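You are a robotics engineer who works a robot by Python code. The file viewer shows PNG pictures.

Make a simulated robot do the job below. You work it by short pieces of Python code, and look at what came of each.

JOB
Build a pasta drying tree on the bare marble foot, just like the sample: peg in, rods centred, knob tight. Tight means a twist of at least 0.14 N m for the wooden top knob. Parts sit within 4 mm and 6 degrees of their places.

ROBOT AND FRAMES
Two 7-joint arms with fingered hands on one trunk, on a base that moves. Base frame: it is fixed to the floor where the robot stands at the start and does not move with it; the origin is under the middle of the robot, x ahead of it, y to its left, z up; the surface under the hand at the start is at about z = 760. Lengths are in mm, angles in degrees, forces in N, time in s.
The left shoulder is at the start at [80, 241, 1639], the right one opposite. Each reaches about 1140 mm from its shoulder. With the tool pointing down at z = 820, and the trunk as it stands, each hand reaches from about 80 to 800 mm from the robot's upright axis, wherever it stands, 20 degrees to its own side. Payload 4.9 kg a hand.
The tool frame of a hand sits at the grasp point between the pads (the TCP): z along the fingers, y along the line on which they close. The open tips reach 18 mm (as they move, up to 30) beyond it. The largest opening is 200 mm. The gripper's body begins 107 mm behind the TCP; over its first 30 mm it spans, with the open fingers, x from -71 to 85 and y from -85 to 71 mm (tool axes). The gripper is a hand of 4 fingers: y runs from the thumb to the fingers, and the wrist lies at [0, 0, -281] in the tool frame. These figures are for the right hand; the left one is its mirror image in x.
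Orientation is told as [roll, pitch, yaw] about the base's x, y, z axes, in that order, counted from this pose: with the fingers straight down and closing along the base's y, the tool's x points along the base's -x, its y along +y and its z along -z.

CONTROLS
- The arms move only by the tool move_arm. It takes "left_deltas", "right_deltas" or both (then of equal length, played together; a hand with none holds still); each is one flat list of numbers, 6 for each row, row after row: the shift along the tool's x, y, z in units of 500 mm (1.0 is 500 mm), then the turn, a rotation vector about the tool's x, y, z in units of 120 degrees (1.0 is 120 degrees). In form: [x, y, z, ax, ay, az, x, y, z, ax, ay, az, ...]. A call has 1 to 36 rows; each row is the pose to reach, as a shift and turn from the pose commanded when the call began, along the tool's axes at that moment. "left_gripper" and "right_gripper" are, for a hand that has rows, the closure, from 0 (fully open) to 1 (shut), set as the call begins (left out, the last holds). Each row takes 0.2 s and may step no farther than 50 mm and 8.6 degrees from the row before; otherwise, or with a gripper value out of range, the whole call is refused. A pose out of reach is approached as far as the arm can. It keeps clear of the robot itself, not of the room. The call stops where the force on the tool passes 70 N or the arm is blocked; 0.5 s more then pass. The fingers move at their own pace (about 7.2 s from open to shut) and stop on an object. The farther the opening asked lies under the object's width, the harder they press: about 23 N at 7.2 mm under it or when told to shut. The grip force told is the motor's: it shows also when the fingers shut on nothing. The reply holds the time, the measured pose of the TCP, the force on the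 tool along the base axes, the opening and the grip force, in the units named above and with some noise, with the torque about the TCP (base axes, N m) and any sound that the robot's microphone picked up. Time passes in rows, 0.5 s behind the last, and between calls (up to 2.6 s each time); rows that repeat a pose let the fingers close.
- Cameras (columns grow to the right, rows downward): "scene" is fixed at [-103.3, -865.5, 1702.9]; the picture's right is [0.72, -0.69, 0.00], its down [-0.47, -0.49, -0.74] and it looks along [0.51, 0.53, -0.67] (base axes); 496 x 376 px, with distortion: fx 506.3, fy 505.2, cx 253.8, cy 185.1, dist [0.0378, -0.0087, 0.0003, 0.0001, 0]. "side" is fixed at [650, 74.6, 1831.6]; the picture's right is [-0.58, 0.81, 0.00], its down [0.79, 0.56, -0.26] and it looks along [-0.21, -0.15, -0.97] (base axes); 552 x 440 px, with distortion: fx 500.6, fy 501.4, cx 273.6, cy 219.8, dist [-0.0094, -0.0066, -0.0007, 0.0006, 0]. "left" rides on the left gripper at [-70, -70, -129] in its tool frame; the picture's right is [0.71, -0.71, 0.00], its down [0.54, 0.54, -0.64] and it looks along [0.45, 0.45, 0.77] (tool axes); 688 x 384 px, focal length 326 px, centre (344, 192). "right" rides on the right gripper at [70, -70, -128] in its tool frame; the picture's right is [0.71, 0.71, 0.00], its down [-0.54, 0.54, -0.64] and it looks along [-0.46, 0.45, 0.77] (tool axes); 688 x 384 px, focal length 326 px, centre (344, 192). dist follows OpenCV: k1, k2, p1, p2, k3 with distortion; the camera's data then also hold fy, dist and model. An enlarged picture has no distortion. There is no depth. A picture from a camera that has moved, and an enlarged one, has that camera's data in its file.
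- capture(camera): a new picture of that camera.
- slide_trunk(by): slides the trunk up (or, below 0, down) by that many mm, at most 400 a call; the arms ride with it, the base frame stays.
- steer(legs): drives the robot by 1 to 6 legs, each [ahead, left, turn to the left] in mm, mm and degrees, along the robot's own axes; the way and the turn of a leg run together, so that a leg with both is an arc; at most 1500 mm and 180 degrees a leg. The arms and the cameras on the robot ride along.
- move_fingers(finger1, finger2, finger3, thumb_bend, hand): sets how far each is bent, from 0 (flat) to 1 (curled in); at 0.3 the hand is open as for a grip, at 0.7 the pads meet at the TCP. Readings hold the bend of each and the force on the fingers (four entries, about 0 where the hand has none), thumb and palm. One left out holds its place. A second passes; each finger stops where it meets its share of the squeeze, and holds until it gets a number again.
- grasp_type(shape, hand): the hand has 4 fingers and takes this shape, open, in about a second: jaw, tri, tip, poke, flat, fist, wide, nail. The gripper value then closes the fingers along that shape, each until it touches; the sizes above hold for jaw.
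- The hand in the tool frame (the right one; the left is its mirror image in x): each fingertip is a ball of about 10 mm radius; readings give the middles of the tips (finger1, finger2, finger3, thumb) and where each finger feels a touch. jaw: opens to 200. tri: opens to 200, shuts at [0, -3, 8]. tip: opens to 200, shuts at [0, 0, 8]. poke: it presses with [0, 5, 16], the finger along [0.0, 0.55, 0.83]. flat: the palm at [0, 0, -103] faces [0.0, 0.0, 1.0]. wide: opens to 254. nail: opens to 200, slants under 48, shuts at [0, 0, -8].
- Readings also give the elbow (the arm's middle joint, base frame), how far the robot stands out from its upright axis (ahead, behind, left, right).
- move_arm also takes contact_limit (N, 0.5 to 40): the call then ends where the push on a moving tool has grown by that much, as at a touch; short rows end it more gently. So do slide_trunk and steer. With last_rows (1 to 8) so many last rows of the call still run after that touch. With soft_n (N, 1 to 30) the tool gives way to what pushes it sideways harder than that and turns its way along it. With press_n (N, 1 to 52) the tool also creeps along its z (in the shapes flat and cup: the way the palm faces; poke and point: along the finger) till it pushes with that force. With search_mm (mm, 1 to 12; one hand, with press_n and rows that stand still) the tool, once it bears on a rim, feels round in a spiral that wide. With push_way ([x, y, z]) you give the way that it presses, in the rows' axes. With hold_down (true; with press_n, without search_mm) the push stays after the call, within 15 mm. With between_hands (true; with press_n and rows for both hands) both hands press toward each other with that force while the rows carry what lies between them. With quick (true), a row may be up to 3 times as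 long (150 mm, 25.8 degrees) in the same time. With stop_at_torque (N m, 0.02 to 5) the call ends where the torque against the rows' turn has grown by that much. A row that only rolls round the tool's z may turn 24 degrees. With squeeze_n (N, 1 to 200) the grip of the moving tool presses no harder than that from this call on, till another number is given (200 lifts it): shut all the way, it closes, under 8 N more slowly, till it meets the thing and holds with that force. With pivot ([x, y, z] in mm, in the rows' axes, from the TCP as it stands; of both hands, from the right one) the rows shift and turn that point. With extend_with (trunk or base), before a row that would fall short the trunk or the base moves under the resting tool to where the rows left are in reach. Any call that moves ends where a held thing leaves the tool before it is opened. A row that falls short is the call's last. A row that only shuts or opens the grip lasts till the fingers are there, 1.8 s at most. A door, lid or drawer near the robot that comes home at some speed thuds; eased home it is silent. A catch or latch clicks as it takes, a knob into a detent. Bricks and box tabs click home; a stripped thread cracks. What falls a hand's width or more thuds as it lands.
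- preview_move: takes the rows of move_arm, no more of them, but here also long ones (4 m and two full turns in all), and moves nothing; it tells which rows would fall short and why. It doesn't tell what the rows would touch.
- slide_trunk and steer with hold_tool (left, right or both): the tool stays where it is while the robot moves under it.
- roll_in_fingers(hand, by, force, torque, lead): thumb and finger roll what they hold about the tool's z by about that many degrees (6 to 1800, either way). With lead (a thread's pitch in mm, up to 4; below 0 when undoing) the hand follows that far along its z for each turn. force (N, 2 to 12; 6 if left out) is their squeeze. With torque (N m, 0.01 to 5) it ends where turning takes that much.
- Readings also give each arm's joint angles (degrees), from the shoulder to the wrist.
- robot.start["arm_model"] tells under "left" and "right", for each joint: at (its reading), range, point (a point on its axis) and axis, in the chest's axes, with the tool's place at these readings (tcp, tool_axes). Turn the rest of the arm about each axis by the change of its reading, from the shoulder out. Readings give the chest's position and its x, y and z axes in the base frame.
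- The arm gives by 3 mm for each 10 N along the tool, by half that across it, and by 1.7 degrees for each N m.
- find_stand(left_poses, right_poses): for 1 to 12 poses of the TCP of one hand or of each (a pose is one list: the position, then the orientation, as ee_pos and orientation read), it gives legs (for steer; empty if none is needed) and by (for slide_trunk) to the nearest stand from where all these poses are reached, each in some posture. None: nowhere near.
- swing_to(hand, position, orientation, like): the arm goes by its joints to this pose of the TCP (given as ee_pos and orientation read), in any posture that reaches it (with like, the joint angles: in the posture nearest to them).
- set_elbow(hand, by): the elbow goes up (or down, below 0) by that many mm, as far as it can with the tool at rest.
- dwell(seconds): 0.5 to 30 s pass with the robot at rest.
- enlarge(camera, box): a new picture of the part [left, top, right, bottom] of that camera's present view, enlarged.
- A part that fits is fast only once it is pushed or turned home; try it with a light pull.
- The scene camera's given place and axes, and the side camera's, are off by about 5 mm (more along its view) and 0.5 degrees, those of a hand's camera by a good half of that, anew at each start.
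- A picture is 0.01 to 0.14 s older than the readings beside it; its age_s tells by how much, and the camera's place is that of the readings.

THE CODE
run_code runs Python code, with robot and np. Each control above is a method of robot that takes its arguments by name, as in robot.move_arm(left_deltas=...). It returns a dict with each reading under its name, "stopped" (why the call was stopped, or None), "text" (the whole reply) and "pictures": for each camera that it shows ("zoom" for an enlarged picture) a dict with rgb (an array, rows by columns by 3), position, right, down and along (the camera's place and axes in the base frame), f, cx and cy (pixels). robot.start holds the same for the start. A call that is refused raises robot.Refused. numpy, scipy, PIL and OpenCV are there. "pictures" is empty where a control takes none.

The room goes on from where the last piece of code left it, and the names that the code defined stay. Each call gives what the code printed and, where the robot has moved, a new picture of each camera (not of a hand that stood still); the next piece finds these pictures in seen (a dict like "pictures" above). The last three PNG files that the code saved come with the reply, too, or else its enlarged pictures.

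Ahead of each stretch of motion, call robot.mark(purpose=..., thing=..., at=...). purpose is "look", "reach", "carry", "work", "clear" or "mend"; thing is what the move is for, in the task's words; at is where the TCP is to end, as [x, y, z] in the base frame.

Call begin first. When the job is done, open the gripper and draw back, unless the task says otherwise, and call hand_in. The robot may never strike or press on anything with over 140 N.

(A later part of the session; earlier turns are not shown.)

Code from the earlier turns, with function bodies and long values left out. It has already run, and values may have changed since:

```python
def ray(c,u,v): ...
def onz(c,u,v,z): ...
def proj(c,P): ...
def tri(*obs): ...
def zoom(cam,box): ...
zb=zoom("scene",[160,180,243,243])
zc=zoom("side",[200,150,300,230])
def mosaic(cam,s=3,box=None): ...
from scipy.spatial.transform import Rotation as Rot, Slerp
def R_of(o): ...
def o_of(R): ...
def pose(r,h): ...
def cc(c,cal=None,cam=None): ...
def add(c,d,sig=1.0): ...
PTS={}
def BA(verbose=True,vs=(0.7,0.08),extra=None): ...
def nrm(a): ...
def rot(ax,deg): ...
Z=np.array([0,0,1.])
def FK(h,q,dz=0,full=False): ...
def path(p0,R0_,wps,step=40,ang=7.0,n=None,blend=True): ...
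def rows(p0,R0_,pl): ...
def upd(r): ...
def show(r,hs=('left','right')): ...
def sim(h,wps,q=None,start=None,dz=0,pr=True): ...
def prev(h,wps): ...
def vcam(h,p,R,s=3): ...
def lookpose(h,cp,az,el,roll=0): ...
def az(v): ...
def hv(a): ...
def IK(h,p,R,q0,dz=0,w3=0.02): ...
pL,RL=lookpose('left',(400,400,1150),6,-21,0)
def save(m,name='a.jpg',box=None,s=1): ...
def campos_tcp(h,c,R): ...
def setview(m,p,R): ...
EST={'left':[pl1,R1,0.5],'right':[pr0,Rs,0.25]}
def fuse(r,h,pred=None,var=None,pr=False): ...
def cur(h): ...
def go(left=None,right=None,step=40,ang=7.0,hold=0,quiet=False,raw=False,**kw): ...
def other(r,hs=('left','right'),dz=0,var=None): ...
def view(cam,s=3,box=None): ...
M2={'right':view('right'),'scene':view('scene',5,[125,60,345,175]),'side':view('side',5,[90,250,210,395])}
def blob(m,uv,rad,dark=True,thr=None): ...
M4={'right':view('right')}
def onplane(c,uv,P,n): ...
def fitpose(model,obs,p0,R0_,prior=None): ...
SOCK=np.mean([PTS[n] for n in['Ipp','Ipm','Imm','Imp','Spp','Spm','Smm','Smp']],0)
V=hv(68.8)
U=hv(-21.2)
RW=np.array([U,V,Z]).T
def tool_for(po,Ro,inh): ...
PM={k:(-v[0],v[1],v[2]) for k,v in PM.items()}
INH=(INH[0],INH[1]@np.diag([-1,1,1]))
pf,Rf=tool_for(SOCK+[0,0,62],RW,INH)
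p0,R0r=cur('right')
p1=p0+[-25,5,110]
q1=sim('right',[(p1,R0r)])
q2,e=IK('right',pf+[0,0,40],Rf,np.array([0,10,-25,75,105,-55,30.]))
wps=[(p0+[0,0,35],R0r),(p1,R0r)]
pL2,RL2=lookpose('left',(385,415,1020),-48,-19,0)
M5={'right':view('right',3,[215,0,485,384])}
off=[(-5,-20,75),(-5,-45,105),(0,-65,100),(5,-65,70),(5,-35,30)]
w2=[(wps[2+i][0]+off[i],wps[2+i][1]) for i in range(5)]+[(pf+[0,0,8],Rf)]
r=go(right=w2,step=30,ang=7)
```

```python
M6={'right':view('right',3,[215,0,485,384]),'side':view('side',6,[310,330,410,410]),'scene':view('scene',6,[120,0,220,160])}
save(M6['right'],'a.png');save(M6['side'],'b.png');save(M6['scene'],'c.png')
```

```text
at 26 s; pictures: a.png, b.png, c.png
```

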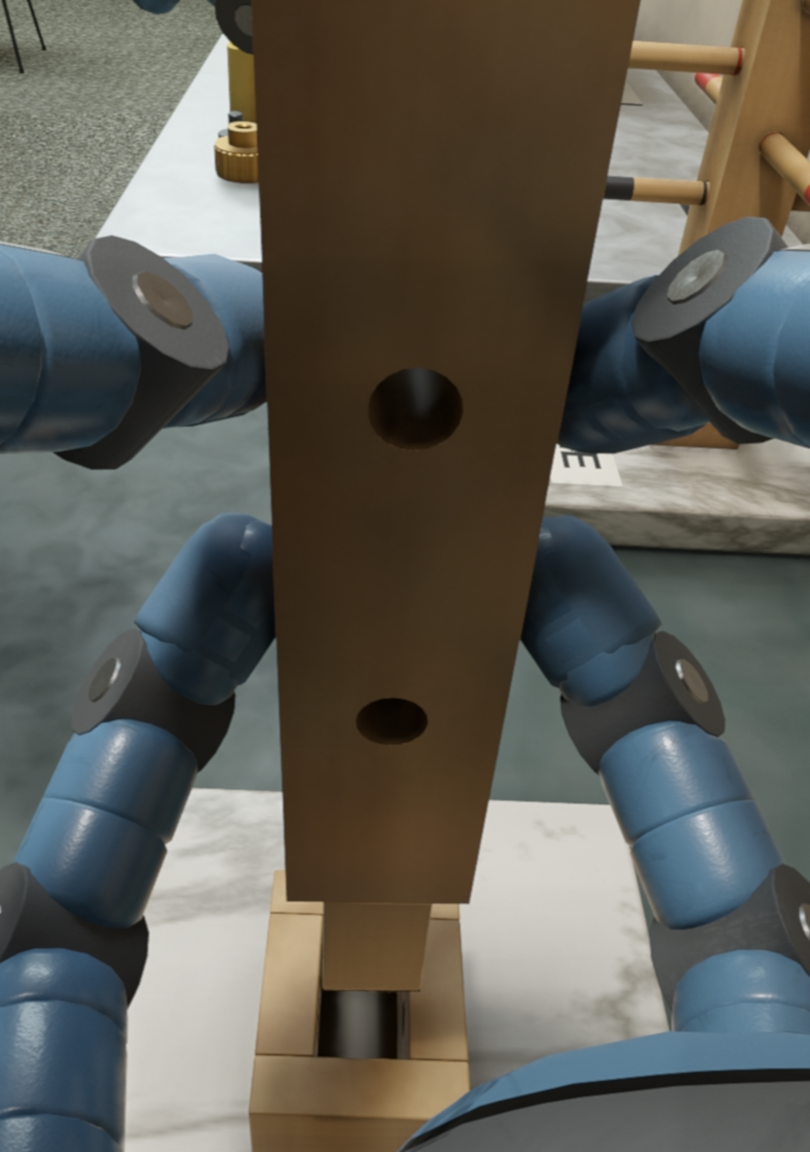

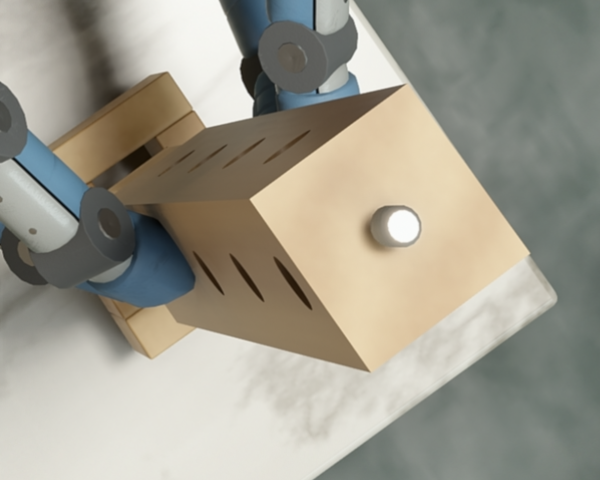

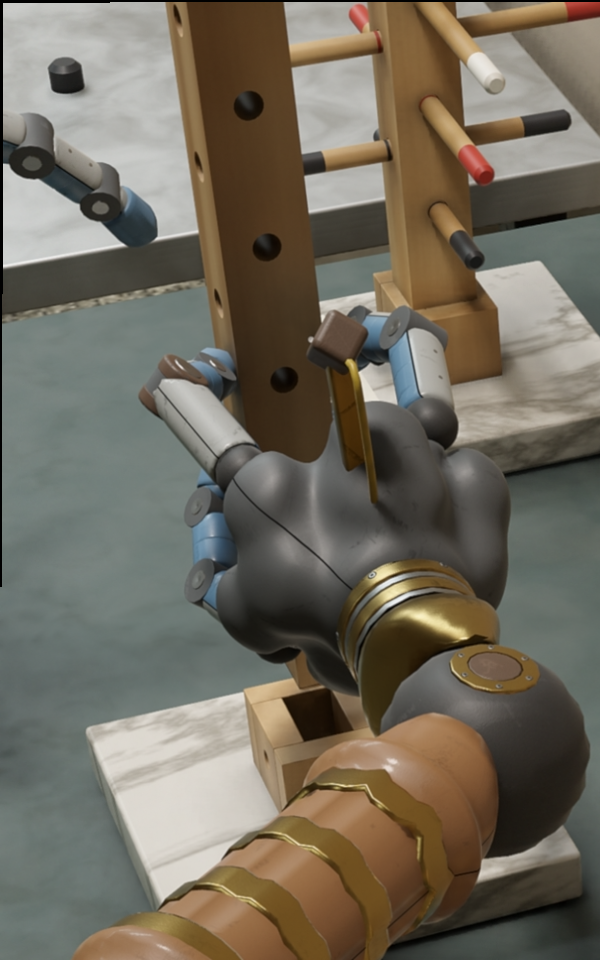

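```python
add(M6['right'],dict(Imm=(318,1057),Ipm=(410,1059),Smm=(249,1113),Smp=(275,871),xk2=(633,189)),1.2)
ob={'right':dict(h3=(415.5,409.5),h4=(392,721.5),D=(288,901),C=(470,903),Tl=(324,989),Tr=(420,990)),'side':dict(B=(250,199),A=(405,84),A2=(530,254),B2=(370,373)),'scene':dict(h1=(248,105),h2=(266,246),h3=(284,380))}
PM.update(A2=(-20,20,304),B2=(20,20,304))
BA(vs=(0.5,0.06))
SOCK=np.mean([PTS[n] for n in['Ipp','Ipm','Imm','Imp','Spp','Spm','Smm','Smp']],0); print(SOCK)
cs={k:cc(M6[k]) for k in ob}
pp,Rp=fitpose(PM,[(cs[k],n,np.array(uv),1.5) for k in ob for n,uv in ob[k].items()],SOCK+[0,0,70],RW)
for k in ob: print(k,[(n,(proj(cs[k],pp+Rp@PM[n])-uv).round(1).tolist()) for n,uv in ob[k].items()])
print([(n,proj(cs['right'],PTS[n])) for n in('Imm','Ipm','Smm','Smp')])
print('rel',RW.T@(pp-SOCK),np.degrees(Rot.from_matrix(RW.T@Rp).as_rotvec()))
```

```text
side rms 0.81 [('G1a', [0.5, -3.8]), ('Ipp', [0.7, 2.7])]
scene rms 0.85 [('R2b', [2.5, 1.7]), ('R2c', [2.3, 1.4])]
right rms 0.83 [('Spm', [-3.1, -0.3])]
left rms 0.58 []
right rms 0.7 []
scene rms 0.43 []
side rms 0.39 []
side rms 0.82 [('Spm', [3.4, -0.1])]
left rms 0.22 []
scene rms 0.27 []
right rms 0.24 []
right rms 0.58 []
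scene [-2.29  1.09  6.57  0.04  0.66  0.32] [1.84 1.5  1.76 0.06 0.08 0.07]
side [-0.47 -0.7  -4.07  0.11  0.26  0.03] [1.87 2.1  1.14 0.12 0.1  0.07]
left [ 0.4  -4.55  7.07 -0.15 -0.09  0.52] [1.03 1.06 0.8  0.13 0.12 0.1 ]
right [-1.56  4.1  10.26 -0.08 -0.12  0.18] [0.57 0.55 0.71 0.08 0.09 0.09]
[[-0.51 -0.15 -0.15  0.06 -0.07  0.01]
 [ 0.21 -0.13  0.09 -0.    0.02  0.03]
 [-0.01  0.12  0.26 -0.05  0.06 -0.  ]
 [-0.2   0.03 -0.01 -0.   -0.03 -0.01]
 [ 0.75  0.04  0.01 -0.    0.02  0.  ]
 [-0.18  0.08 -0.01 -0.   -0.01 -0.  ]]
rod 767.99
post 799.94
tab 757.99
S 836.28
F 789.61
B 792.04
[593.16 186.57 836.3 ]
fit rms 1.04 sd [0.19 0.23 0.24] [0.04 0.04 0.26]
right [('h3', [4.7, 1.7]), ('h4', [1.5, 1.0]), ('D', [-2.2, 0.1]), ('C', [-0.6, 1.4]), ('Tl', [-2.6, -1.8]), ('Tr', [-0.6, -1.3])]
side [('B', [-0.3, -0.5]), ('A', [3.1, -0.7]), ('A2', [0.4, -0.2]), ('B2', [0.9, -0.3])]
scene [('h1', [0.9, -1.0]), ('h2', [0.8, -0.1]), ('h3', [-0.5, -1.5])]
[('Imm', array([ 315.67, 1056.51])), ('Ipm', array([ 408.7 , 1059.45])), ('Smm', array([ 249.1 , 1114.26])), ('Smp', array([274.43, 871.45]))]
rel [ 0.03  3.   69.14] [ 1.26 -0.42  0.76]
at 26 s; pictures: none, as the robot has not moved
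```

```python
p,R=cur('right'); INH=(R.T@(pp-p),R.T@Rp)
r=go(right=[tool_for(SOCK+[0,0,47],RW,INH)],step=8)
M7={'right':view('right',6,[280,270,400,384]),'scene':view('scene',6,[140,90,223,153])}
p,R=cur('right'); print(RW.T@(p+R@INH[0]-SOCK),np.degrees(Rot.from_matrix(RW.T@R@INH[1]).as_rotvec()))
save(M7['right'],'a.png');save(M7['scene'],'b.png',s=2)
```

```text
right est [586.98 175.43 984.9 ] ee-pred [-1.37  1.16 -2.51] cam-pred [ 0.42 -1.22 -2.05]
t 27.3 stopped: None {"right joints allow a turn about the tool's z of": [140.0, -200.0]}
  right p [585.9, 176.5, 983.4] o [-88.6, 48.1, 159.0] F [-0.2, 1.0, -2.9] T [-0.02, -0.01, 0.0] w 58.6 gf 22.6 ff [27.4, 24.7, 25.5, 0.0, 26.4, 0.1] q [-25.6, -1.6, 4.2, 81.8, 98.2, -47.2, 29.1]
[-0.39  0.21 46.02] [ 0.13  0.08 -0.21]
at 27 s; pictures: scene, right, side, a.png, b.png
```

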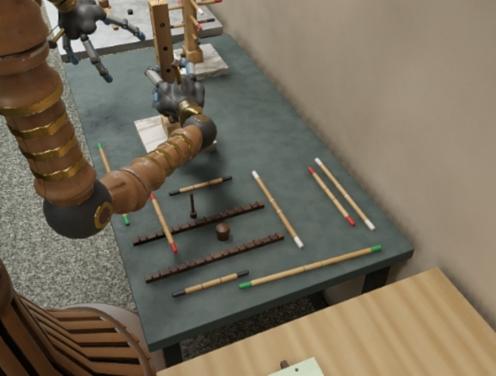

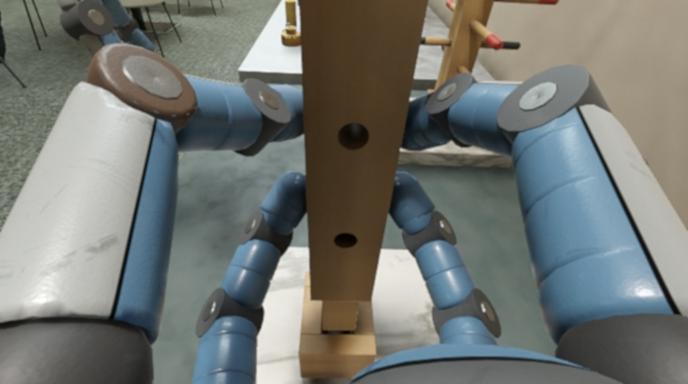

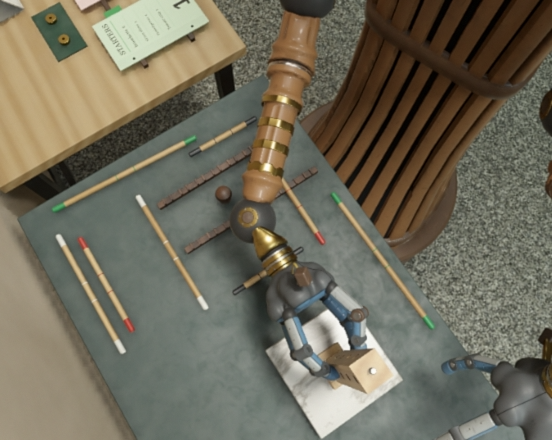

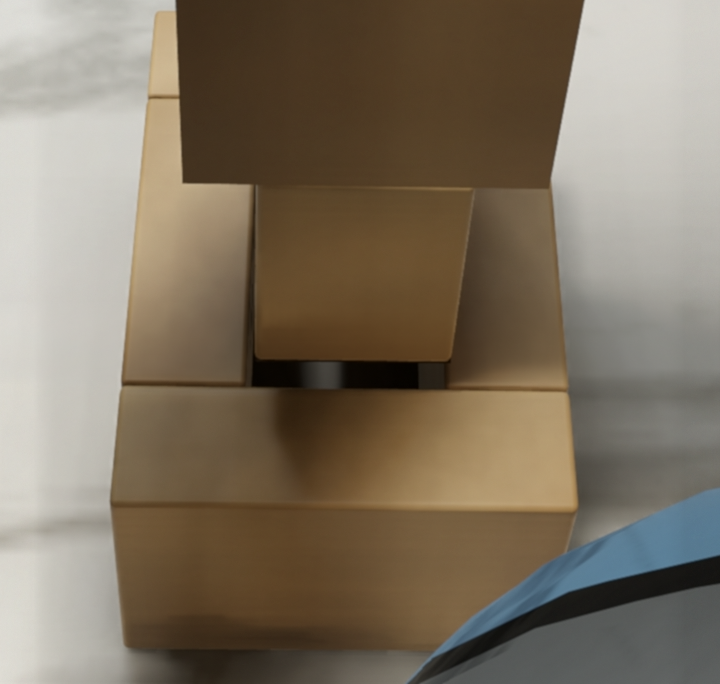

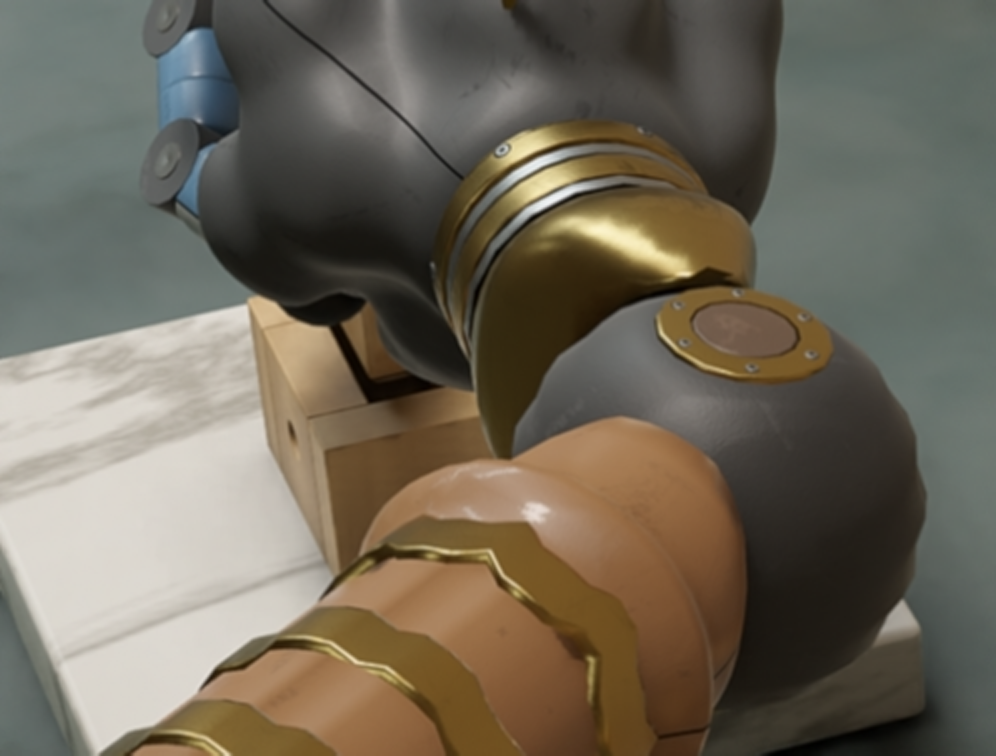

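```python
r=go(right=[tool_for(SOCK-0.4*U+[0,0,-2],RW,INH)],step=4,contact_limit=10)
def relpost():
    p,R=cur('right'); print('post rel',RW.T@(p+R@INH[0]-SOCK),np.degrees(Rot.from_matrix(RW.T@R@INH[1]).as_rotvec()))
relpost()
z=zoom('right',[250,250,440,384])
```

```text
right est [587.08 175.5  936.88] ee-pred [0.5  0.31 0.09] cam-pred [ 0.49 -0.37 -0.3 ]
t 30.6 stopped: None {"right joints allow a turn about the tool's z of": [150.0, -190.0]}
  right p [587.4, 175.8, 937.0] o [-88.7, 48.1, 158.9] F [-0.2, 1.1, -0.3] T [0.02, 0.08, 0.0] w 58.9 gf 22.6 ff [27.6, 24.3, 25.7, 0.0, 26.1, 0.0] q [-25.2, 0.6, 4.0, 72.5, 104.4, -48.9, 19.8]
post rel [-0.32  0.42 -1.98] [ 0.2   0.08 -0.23]
at 31 s; pictures: scene, right, side, 256_zoom.png
```

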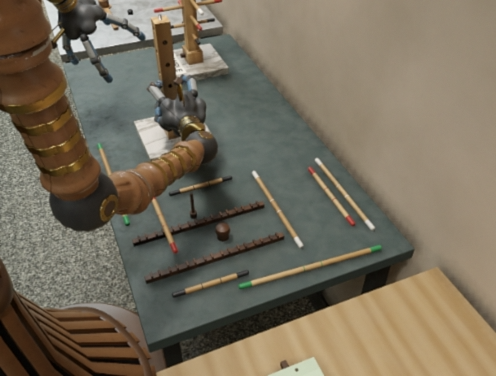

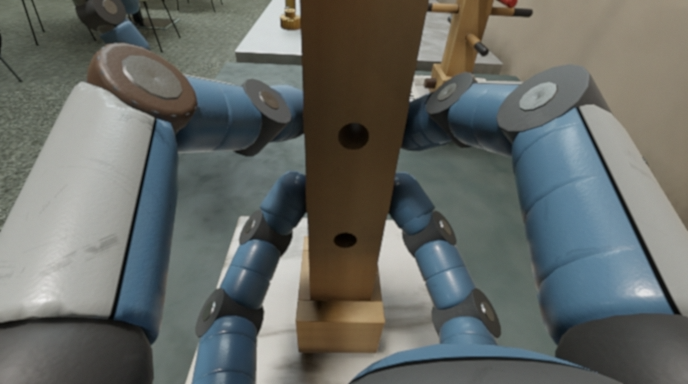

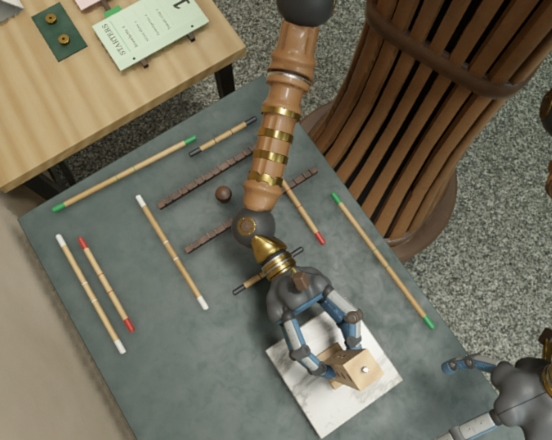

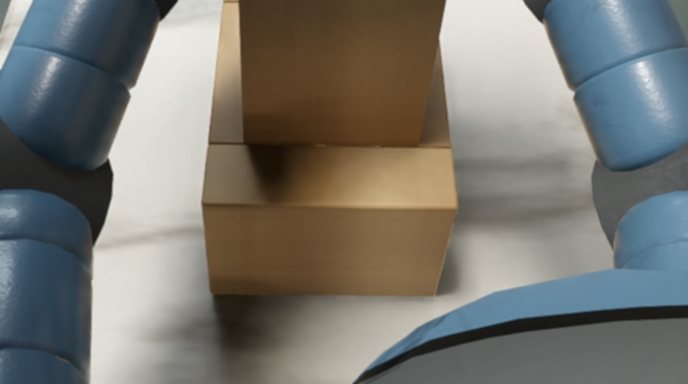

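```python
p,R=cur('right'); pseat=(p.copy(),R.copy())
robot.mark(purpose='work',thing='wooden post',at=(p-[0,0,4]).round().tolist())
r=go(right=[(p-[0,0,5],R)],step=1.2,contact_limit=14)
relpost(); print(r['right_fingertips'])
z=zoom('right',[250,250,440,384])
```

```text
right est [587.49 175.56 936.07] ee-pred [0.12 0.3  3.72] cam-pred [ 0.85 -0.3   4.93]
t 32.5 stopped: None {"right joints allow a turn about the tool's z of": [150.0, -190.0]}
  right p [587.2, 175.8, 935.6] o [-88.9, 48.2, 158.9] F [-0.8, 1.2, 12.4] T [0.2, 0.1, 0.01] w 58.8 gf 22.9 ff [26.9, 23.6, 27.5, 0.0, 23.9, 0.0] q [-25.1, 0.9, 4.1, 71.9, 104.5, -49.1, 19.4]
post rel [ 0.18  0.87 -2.77] [ 0.33 -0.02 -0.08]
[[33.0, 6.8, 5.0], [4.6, 31.1, 4.6], [-31.0, -7.6, 4.7], [-0.3, -35.1, 6.2]]
at 32 s; pictures: scene, side, 261_zoom.png
```

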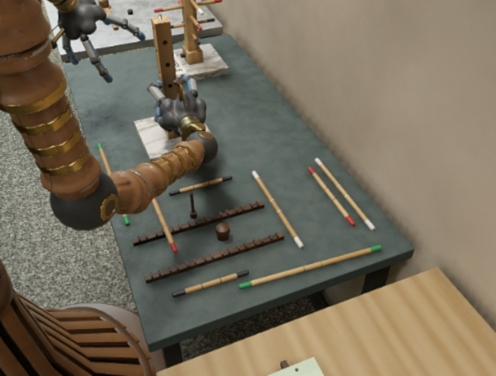

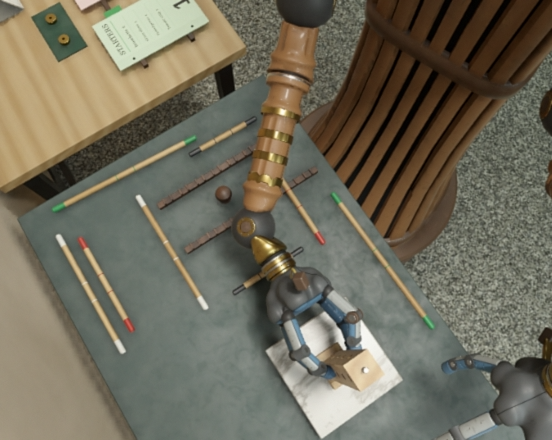

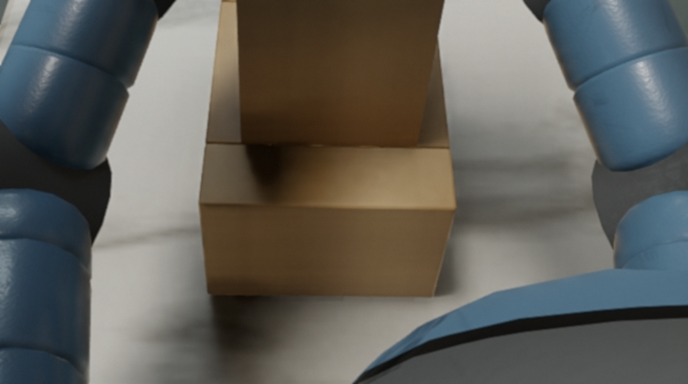

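```python
p,R=cur('right')
robot.mark(purpose='clear',thing='wooden post',at=(p-70*V+[0,0,20]).round().tolist())
r=upd(robot.move_arm(right_deltas=rows(p,R,[(p+[0,0,4.5],R)]*4),right_gripper=0.56)); fuse(r,'right',pseat[0]-[0,0,.5],0.3,True); show(r,['right'])
p,R=cur('right')
if r['right_grip_width']>75:
    r=go(right=[(p-40*V,R),(p-75*V+[0,0,20],R)],step=25)
    M8={'right':view('right',3,[215,0,485,384]),'side':view('side',6,[310,330,410,410]),'scene':view('scene',6,[120,0,220,160])}
    save(M8['right'],'a.png');save(M8['side'],'b.png');save(M8['scene'],'c.png')
```

```text
right est [587.02 175.23 936.31] ee-pred [-0.28 -0.5   0.02] cam-pred [ 0.07 -0.94 -0.48]
t 33.8 stopped: None {"right joints allow a turn about the tool's z of": [150.0, -190.0]}
  right p [586.8, 175.0, 936.4] o [-88.2, 48.3, 159.4] F [-0.7, 0.1, -1.0] T [-0.03, -0.02, -0.01] w 89.6 gf 0.1 ff [0.1, 0.0, 0.0, 0.0, 0.0, 0.0] q [-25.1, 0.5, 4.0, 72.7, 103.7, -48.8, 20.1]
    right est [559.56 104.76 956.08] ee-pred [-1.2  -1.51 -0.91] cam-pred [-0.44 -1.34 -0.16]
t 35.4 stopped: None {"right joints allow a turn about the tool's z of": [140.0, -190.0]}
  right p [558.7, 103.8, 955.4] o [-88.1, 48.3, 159.5] F [-0.4, -0.6, 0.5] T [0.0, 0.0, -0.02] w 88.7 gf 0.0 ff [0.0, 0.1, 0.1, 0.1, 0.1, 0.0] q [-21.7, -6.6, 7.6, 83.0, 99.1, -54.9, 25.9]
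at 35 s; pictures: scene, right, side, a.png, b.png, c.png
```

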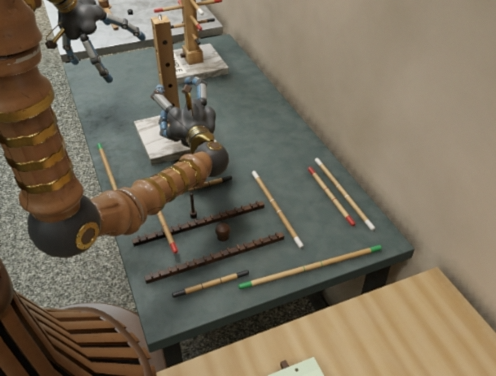

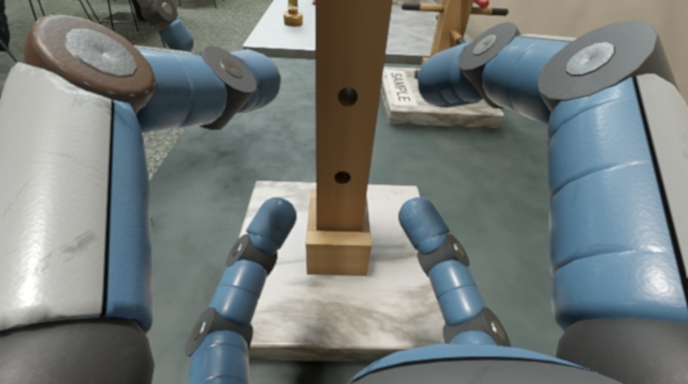

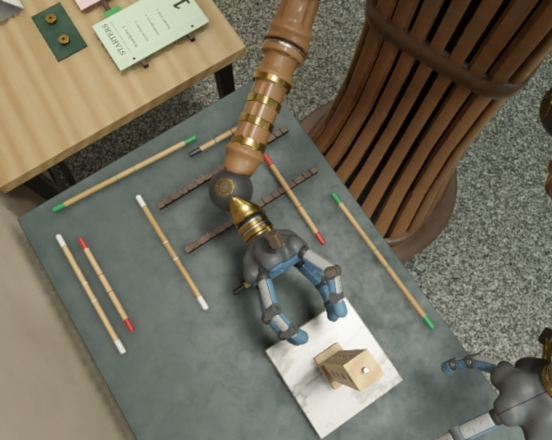

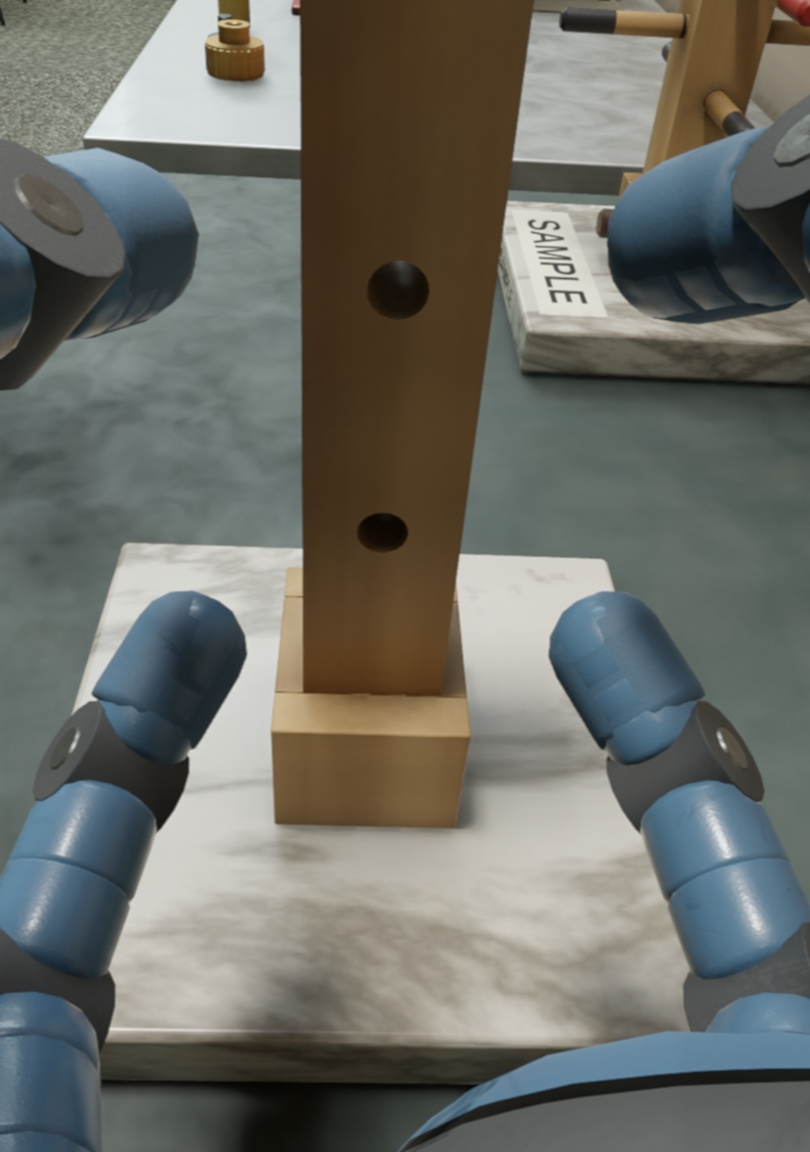

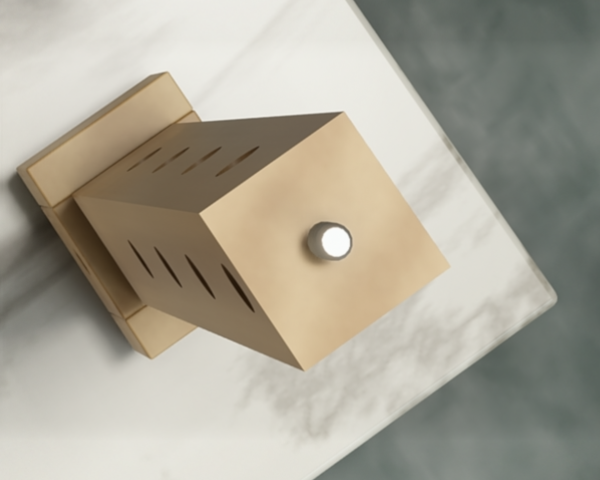

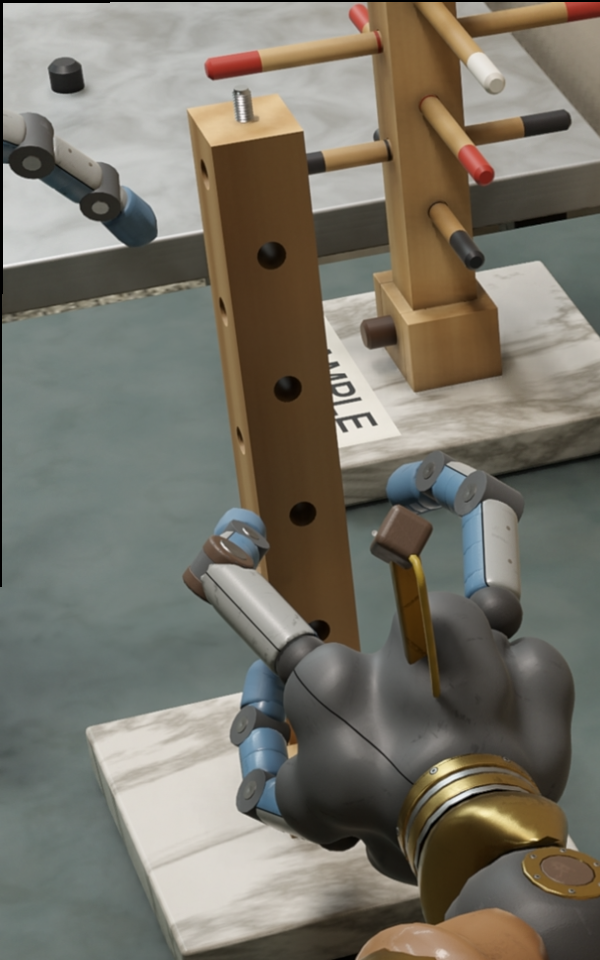

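```python
add(M8['right'],dict(Smm=(271.5,731),Spm=(470,735),Smp=(287,568),Bmm=(276,823),Bpm=(458,826),xk2=(615,22),xFmm=(524,333)),1.3)
add(M8['right'],dict(Fmp=(122,543),Fpp=(606,559)),2.5)
ob={'right':dict(h3=(398,290.5),h4=(382.5,533),D=(303.5,692),C=(442,696)),'side':dict(B=(200,213),A=(344,111),A2=(451,265),B2=(304,372),C=(76,197)),'scene':dict(h1=(271.5,254),h2=(287,388),h3=(302.5,513),A=(211,143),B=(303,129),A2=(188,108),B2=(278,94))}
for k in ob: add(M8[k],{'P'+n:v for n,v in ob[k].items()},1.3)
BA(vs=(0.5,0.06))
SOCK=np.mean([PTS[n] for n in['Ipp','Ipm','Imm','Imp','Spp','Spm','Smm','Smp']],0); print(SOCK)
cs={k:cc(M8[k]) for k in ob}
pp,Rp=fitpose(PM,[(cs[k],n,np.array(uv),1.5) for k in ob for n,uv in ob[k].items()],SOCK,RW)
print('rel',RW.T@(pp-SOCK),np.degrees(Rot.from_matrix(RW.T@Rp).as_rotvec())); POST=(pp,Rp)
print('holes',RW.T@(PTS['Hp']-SOCK),RW.T@(onplane(cc(M2['scene']),(197,332),SOCK-27.7*U,U)-SOCK))
zb['cam']='scene';zc['cam']='side'
print('peg tip',tri((cc(zb),188,82),(cc(zc),349,331)),'head top',tri((cc(zb),199.5,192),(cc(zc),351.5,378)),PTS['peg'])
def frame(h,z,d):
    z=nrm(z); d=nrm(d-z*(d@z)); dt=nrm([-1,1,0]) if h=='right' else nrm([1,1,0])
    return np.array([d,np.cross(z,d),z]).T@np.array([dt,np.cross([0,0,1],dt),[0,0,1.]])
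PEG=PTS['peg'].copy()
Rpk=R_of([0,0,180])
p,R=cur('right'); Rm=Slerp([0,1],Rot.from_matrix([R,Rpk]))(0.5).as_matrix()
wr=[(np.array([510,0,955.]),Rm),(PEG+[0,0,65],Rpk)]
q=sim('right',wr+[(PEG,Rpk)]); prev('right',wr)
for a,ho in[(90,(440,50,950)),(100,(440,50,950))]:
    zg=hv(a)*np.sin(np.radians(55))-Z*np.cos(np.radians(55)); Rgv=rot(np.cross(-Z,hv(a)),55)@R_of([0,0,90+a])
    sim('right',[(np.array(ho,float),Rgv)],q=q,start=(PEG,Rpk))
    zr=-hv(a)*np.sin(np.radians(53))-Z*np.cos(np.radians(53)); Rrc=frame('left',zr,-zg)
    ql=sim('left',[(np.array(ho)+50*zg,Rrc),(SOCK-90*U-[0,0,15],frame('left',-Z*np.cos(.31)+U*np.sin(.31),U))])
```

```text
side rms 0.81 [('G1a', [0.6, -3.8]), ('Ipp', [0.8, 2.7])]
scene rms 0.86 [('R2b', [2.5, 1.7]), ('R2c', [2.3, 1.4])]
right rms 0.81 [('Spm', [-2.6, -0.5])]
left rms 0.59 []
right rms 0.7 []
scene rms 0.44 []
side rms 0.39 []
side rms 0.94 [('Spm', [4.1, -0.1])]
left rms 0.27 []
scene rms 0.29 []
right rms 0.24 []
right rms 0.61 []
right rms 0.62 []
side rms 0.56 []
scene rms 0.47 []
scene [-2.15  0.98  6.22  0.03  0.65  0.33] [1.64 1.43 1.71 0.06 0.07 0.07]
side [-0.03 -0.46 -4.13  0.13  0.24  0.05] [1.47 2.01 1.1  0.11 0.08 0.07]
left [ 0.46 -4.23  7.15 -0.1  -0.11  0.53] [1.01 1.03 0.78 0.13 0.12 0.1 ]
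right [-1.48  3.98 10.05 -0.06 -0.11  0.22] [0.52 0.5  0.68 0.08 0.08 0.09]
[[-0.57 -0.12 -0.1   0.06 -0.08 -0.01]
 [ 0.2  -0.1   0.13 -0.    0.02  0.03]
 [-0.06  0.19  0.36 -0.06  0.05 -0.01]
 [-0.19 -0.   -0.04  0.   -0.02 -0.01]
 [ 0.73  0.02  0.06 -0.    0.02  0.  ]
 [-0.27  0.16  0.02 -0.01 -0.03 -0.01]
 [ 0.19 -0.16 -0.22  0.01  0.03  0.03]]
rod 767.82
post 799.76
tab 757.85
S 836.08
F 789.73
B 792.12
[593.09 186.77 836.09]
fit rms 1.06 sd [0.27 0.32 0.22] [0.06 0.06 0.29]
rel [-0.55  0.29 -0.06] [0.13 0.3  0.08]
holes [ 27.62   0.72 -20.64] [-27.7    1.4  -20.16]
peg tip (array([ 423.76, -107.95,  843.19]), [0.33, 0.33]) head top (array([ 423.94, -107.65,  778.15]), [0.13, 0.13]) [ 423.73 -107.5   841.09]
  sim right [510.   0. 955.] q [-21. -15.   8. 117.  34. -71.  91.] err 0.0 elbow [  13. -271. 1106.]
  sim right [ 424. -107.  906.] q [ -25.  -10.    4.  117.    1. -108.  112.] err 0.0 elbow [  46. -257. 1102.]
  sim right [ 424. -107.  841.] q [-25. -11.   4. 109.   1. -98. 112.] err 0.0 elbow [  39. -261. 1102.]
every row is in reach
right fingertips at the last pose, as now bent (base frame): [[479.0, -108.0, 897.0], [426.0, -161.0, 897.0], [372.0, -107.0, 897.0], [426.0, -54.0, 897.0]]
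  sim right [440.  50. 950.] q [-18. -12.   7. 108.  55. -85. 102.] err 0.0 elbow [  33. -260. 1103.]
  sim left [440.  91. 921.] q [  -3.  -11.   12.  105.   55.  -99. -137.] err 0.0 elbow [  30.  254. 1102.]
  sim left [509. 219. 821.] q [ -5. -13.   5. 107.   8. -77. -66.] err 0.0 elbow [  15.  252. 1104.]
  sim right [440.  50. 950.] q [-18.  -6.   8. 103.  56. -94.  96.] err 0.0 elbow [  71. -248. 1100.]
  sim left [433.  90. 921.] q [  -3.  -17.   11.  110.   56.  -90. -131.] err 0.0 elbow [ -17.  256. 1110.]
  sim left [509. 219. 821.] q [ -6. -13.   5. 107.   8. -77. -66.] err 0.0 elbow [  15.  253. 1104.]
at 35 s; pictures: scene, side
```

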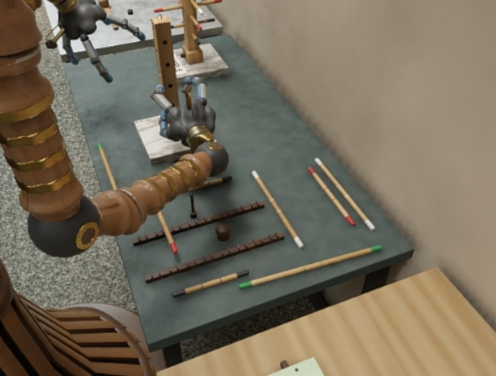

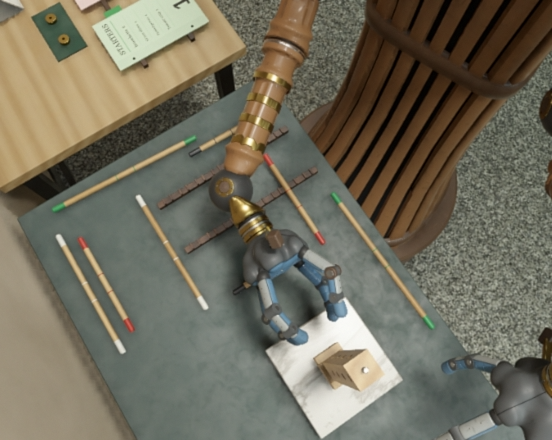

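```python
CR={'left':RL.copy(),'right':cur('right')[1]}
def go(left=None,right=None,step=40,ang=7.0,hold=0,quiet=False,raw=False,**kw):
    W={h:w for h,w in(('left',left),('right',right)) if w is not None}
    N=None if raw else max(len(path(EST[h][0],CR[h],w,step,ang)) for h,w in W.items())
    a={}
    for h,w in W.items():
        pl=list(w) if raw else path(EST[h][0],CR[h],w,step,ang,n=N); a[h+'_deltas']=rows(EST[h][0],CR[h],pl+[pl[-1]]*hold)
    r=upd(robot.move_arm(**a,**kw))
    for h in('left','right'):
        if h in W:
            d=np.linalg.norm(W[h][-1][0]-EST[h][0]); lost=bool(r['stopped']) or 'press_n' in kw or 'soft_n' in kw
            fuse(r,h,np.array(W[h][-1][0],float),100 if lost else EST[h][2]+(0.2+0.003*d)**2,pr=not quiet)
            e=Rot.from_matrix(W[h][-1][1].T@EST[h][1]).as_rotvec(); big=np.degrees(np.linalg.norm(e))>1.2
            CR[h]=W[h][-1][1]@Rot.from_rotvec(e*(1.0 if big else 0.6 if lost else 0.25)).as_matrix()
            if not quiet: print('    ang err',np.degrees(W[h][-1][1]@e))
        else: fuse(r,h)
    if not quiet: show(r,list(W))
    return r
def show(r,hs=('left','right')):
    print('t',r.get('time_s'),'stopped:',r['stopped'],{k:v for k,v in r.items() if not k.startswith(('left','right','chest','stands','robot x','trunk')) and k not in('text','pictures','stopped','time_s')})
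    for h in hs:
        print(' ',h,'p',r[h+'_ee_pos'],'o',r[h+'_orientation'],'F',r[h+'_ft_force'],'T',r[h+'_ft_torque'],'w',r[h+'_grip_width'],'gf',r[h+'_gripper_force'],'ff',r[h+'_finger forces'],'q',np.round(r[h+'_joint angles']))
        print('    tips',r[h+'_fingertips'],{k:v for k,v in r.items() if k.startswith(h) and ('touch' in k or 'mean' in k)})
PEG=np.array([423.8,-107.8,843.])
robot.mark(purpose='reach',thing='peg',at=(PEG-[0,0,3]).round().tolist())
r=go(right=[wr[0],(PEG+[0,0,45],Rpk)],step=30,ang=6.5,right_gripper=0.85,squeeze_n=8)
M9={'right':view('right'),'scene':view('scene',6,[150,140,240,230])}
save(M9['right'],'a.png',box=[400,0,1700,800]);save(M9['scene'],'b.png')
print(proj(cc(M9['right']),PEG)-[400,0],proj(cc(M9['right']),PEG-[0,0,65])-[400,0])
```

```text
right est [ 424.35 -108.37  887.72] ee-pred [ 0.2 -0.7 -0.4] cam-pred [ 1.61 -0.95 -0.36]
    ang err [0.5 0.2 0.3]
t 39.4 stopped: None {}
  right p [424.0, -108.5, 887.6] o [-0.5, -0.2, -179.7] F [0.5, 0.7, -0.2] T [-0.01, 0.0, 0.0] w 30.6 gf 0.0 ff [0.0, 0.0, 0.1, 0.0, 0.0, 0.1] q [ -29.  -11.    7.  116.    2. -105.  112.]
    tips [[25.2, 0.2, 8.0], [-0.2, 25.2, 7.1], [-24.3, 0.2, 8.4], [-0.7, -23.5, 8.0]] {}
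[638.74 367.77] [639.37 238.74]
at 39 s; pictures: scene, right, side, a.png, b.png
```

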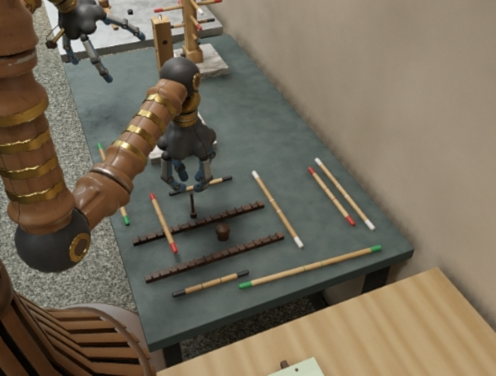

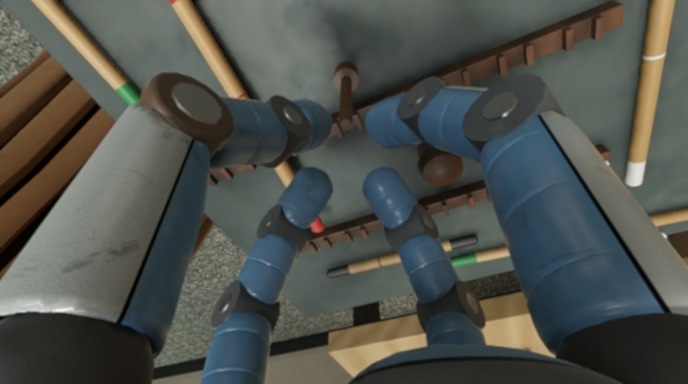

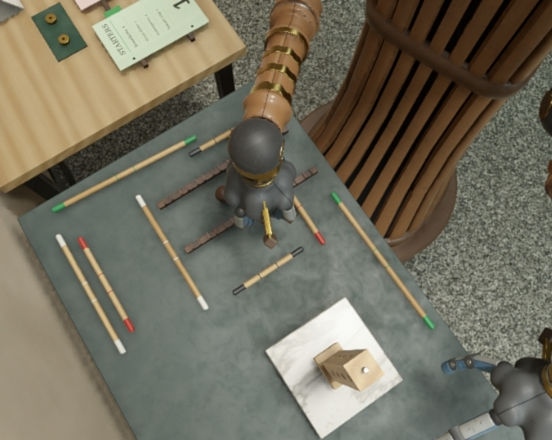

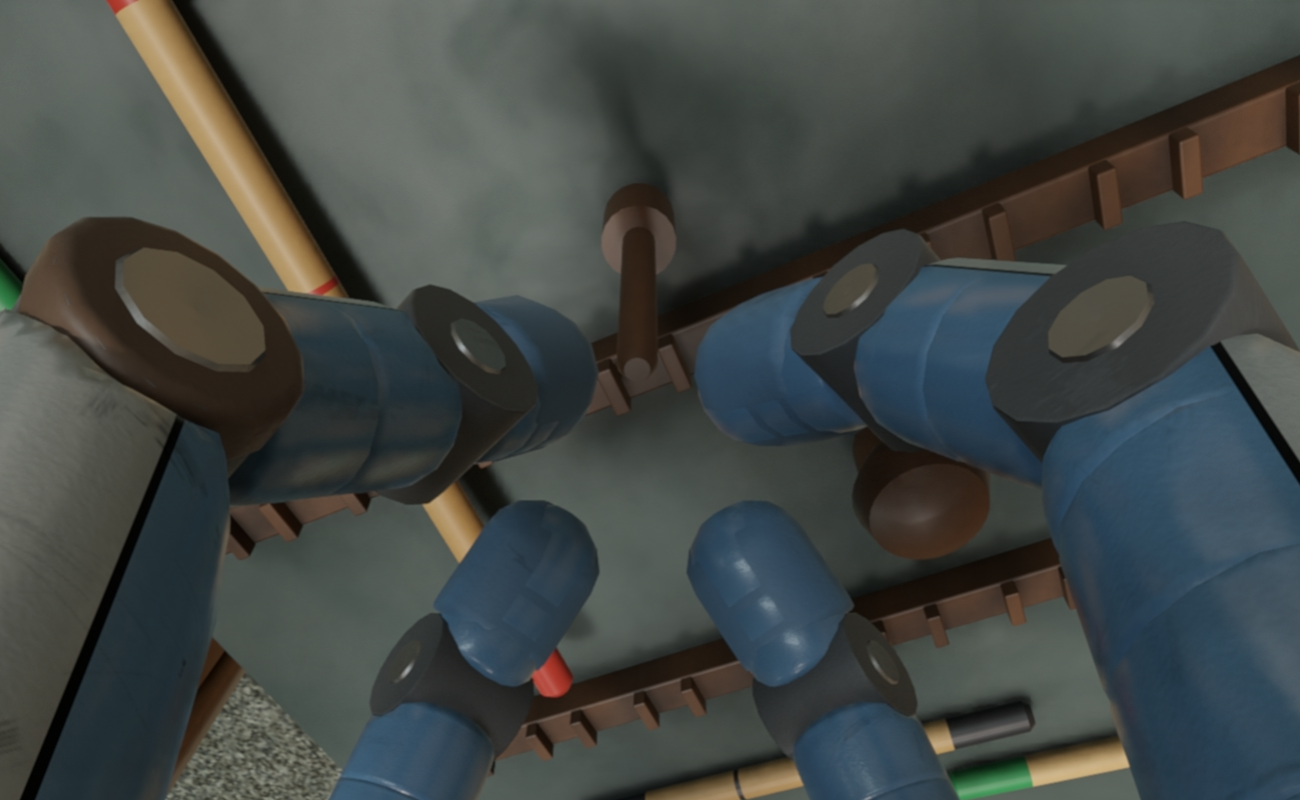

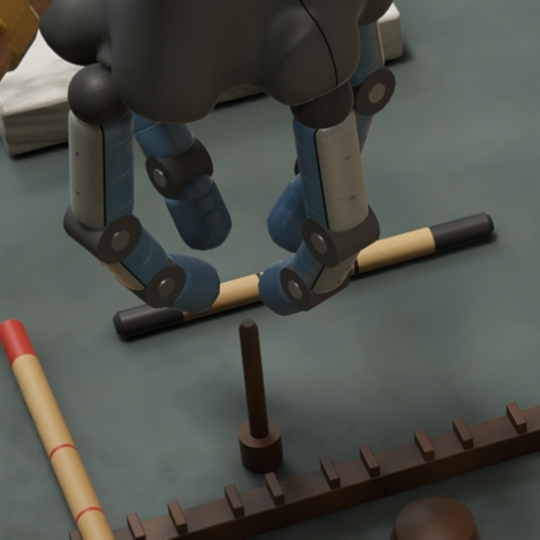

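```python
r=go(right=[(PEG+[-0.3,0.3,-3],Rpk)],step=14)
r=other(robot.move_fingers(hand='right',finger2=0.72,thumb_bend=0.72),['right'])
print(r['right_bend'])
z1=zoom('right',[270,90,430,210]); z2=zoom('scene',[150,160,233,223])
```

```text
right est [ 424.04 -107.39  839.41] ee-pred [ 1.4  0.2 -2.1] cam-pred [0.64 0.28 0.18]
    ang err [0.1 0.  0.2]
t 41.1 stopped: None {}
  right p [424.9, -107.3, 837.9] o [-0.1, 0.0, -179.8] F [0.9, 0.3, 1.1] T [-0.04, -0.01, 0.0] w 30.6 gf 0.0 ff [0.1, 0.0, 0.1, 0.1, 0.0, 0.1] q [-29. -12.   6. 110.   1. -98. 113.]
    tips [[25.2, 0.2, 8.0], [-0.2, 25.2, 7.1], [-24.3, 0.2, 8.4], [-0.7, -23.5, 8.0]] {}
    right est [ 424.28 -107.31  839.27] ee-pred [ 0.96  0.19 -1.31] cam-pred [0.32 0.27 0.94]
t 42.3 stopped: None {}
  right p [425.0, -107.2, 838.1] o [-0.1, 0.1, -179.8] F [-0.6, 0.1, 0.3] T [-0.04, 0.0, 0.02] w 12.7 gf 0.1 ff [0.0, 0.0, 0.1, 0.0, 0.1, 0.0] q [-29. -12.   6. 110.   1. -98. 113.]
    tips [[25.2, 0.2, 8.0], [0.4, 18.5, 8.0], [-24.3, 0.2, 8.4], [-0.5, -12.0, 6.4]] {'right_mean force': [0.14, 0.13, 0.02]}
[0.64, 0.66, 0.64, 0.67]
at 43 s; pictures: scene, right, side, 324_zoom.png, 325_zoom.png
```

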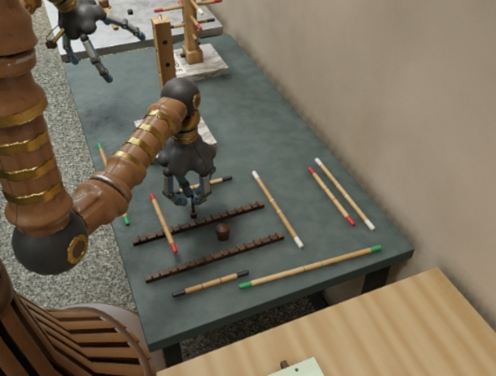

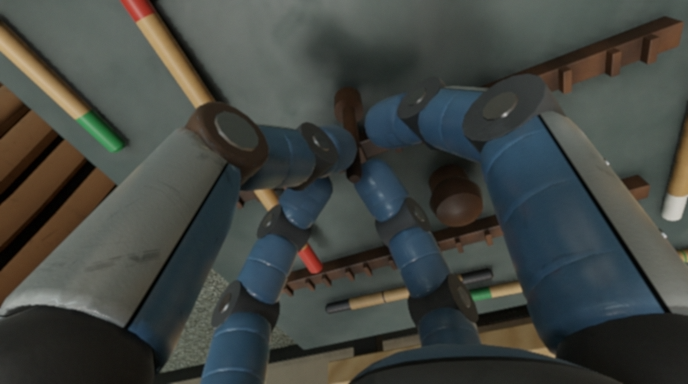

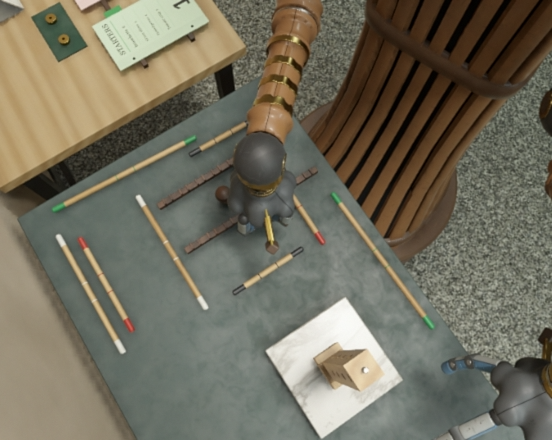

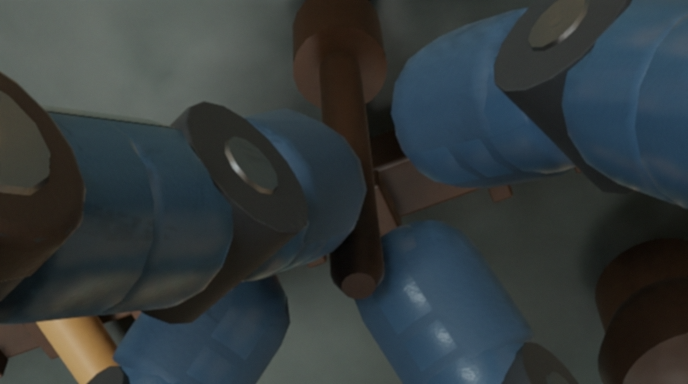

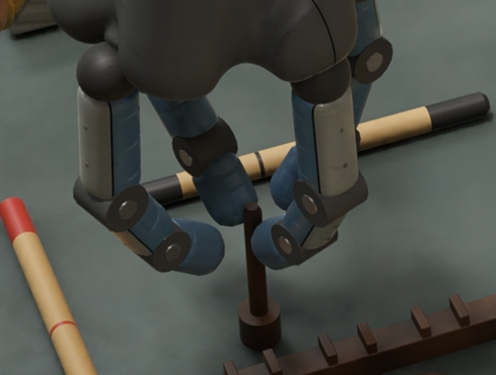

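```python
r=other(robot.dwell(seconds=0.5),['right']); print(r['right_bend'])
z1=zoom('right',[270,70,430,210]); z2=zoom('scene',[150,160,233,223])
```

```text
right est [ 424.41 -107.3   839.27] ee-pred [ 0.72  0.01 -0.87] cam-pred [0.08 0.09 1.28]
t 43.1 stopped: None {}
  right p [425.0, -107.3, 838.4] o [-0.1, 0.1, -179.8] F [0.0, -0.2, 0.4] T [-0.01, 0.01, 0.01] w 10.5 gf 1.8 ff [0.1, 1.9, 0.1, 0.0, 1.9, 0.1] q [-29. -12.   6. 110.   1. -98. 113.]
    tips [[25.2, 0.2, 8.0], [0.1, 19.0, 9.9], [-24.3, 0.2, 8.4], [-0.3, -4.7, 5.7]] {'right_mean force': [0.4, -0.26, 0.44], 'right_touch': [None, [-1.1, 11.3, 9.3], None, [-0.9, 3.1, 6.1]]}
[0.64, 0.65, 0.64, 0.72]
at 43 s; pictures: scene, side, 330_zoom.png, 331_zoom.png
```

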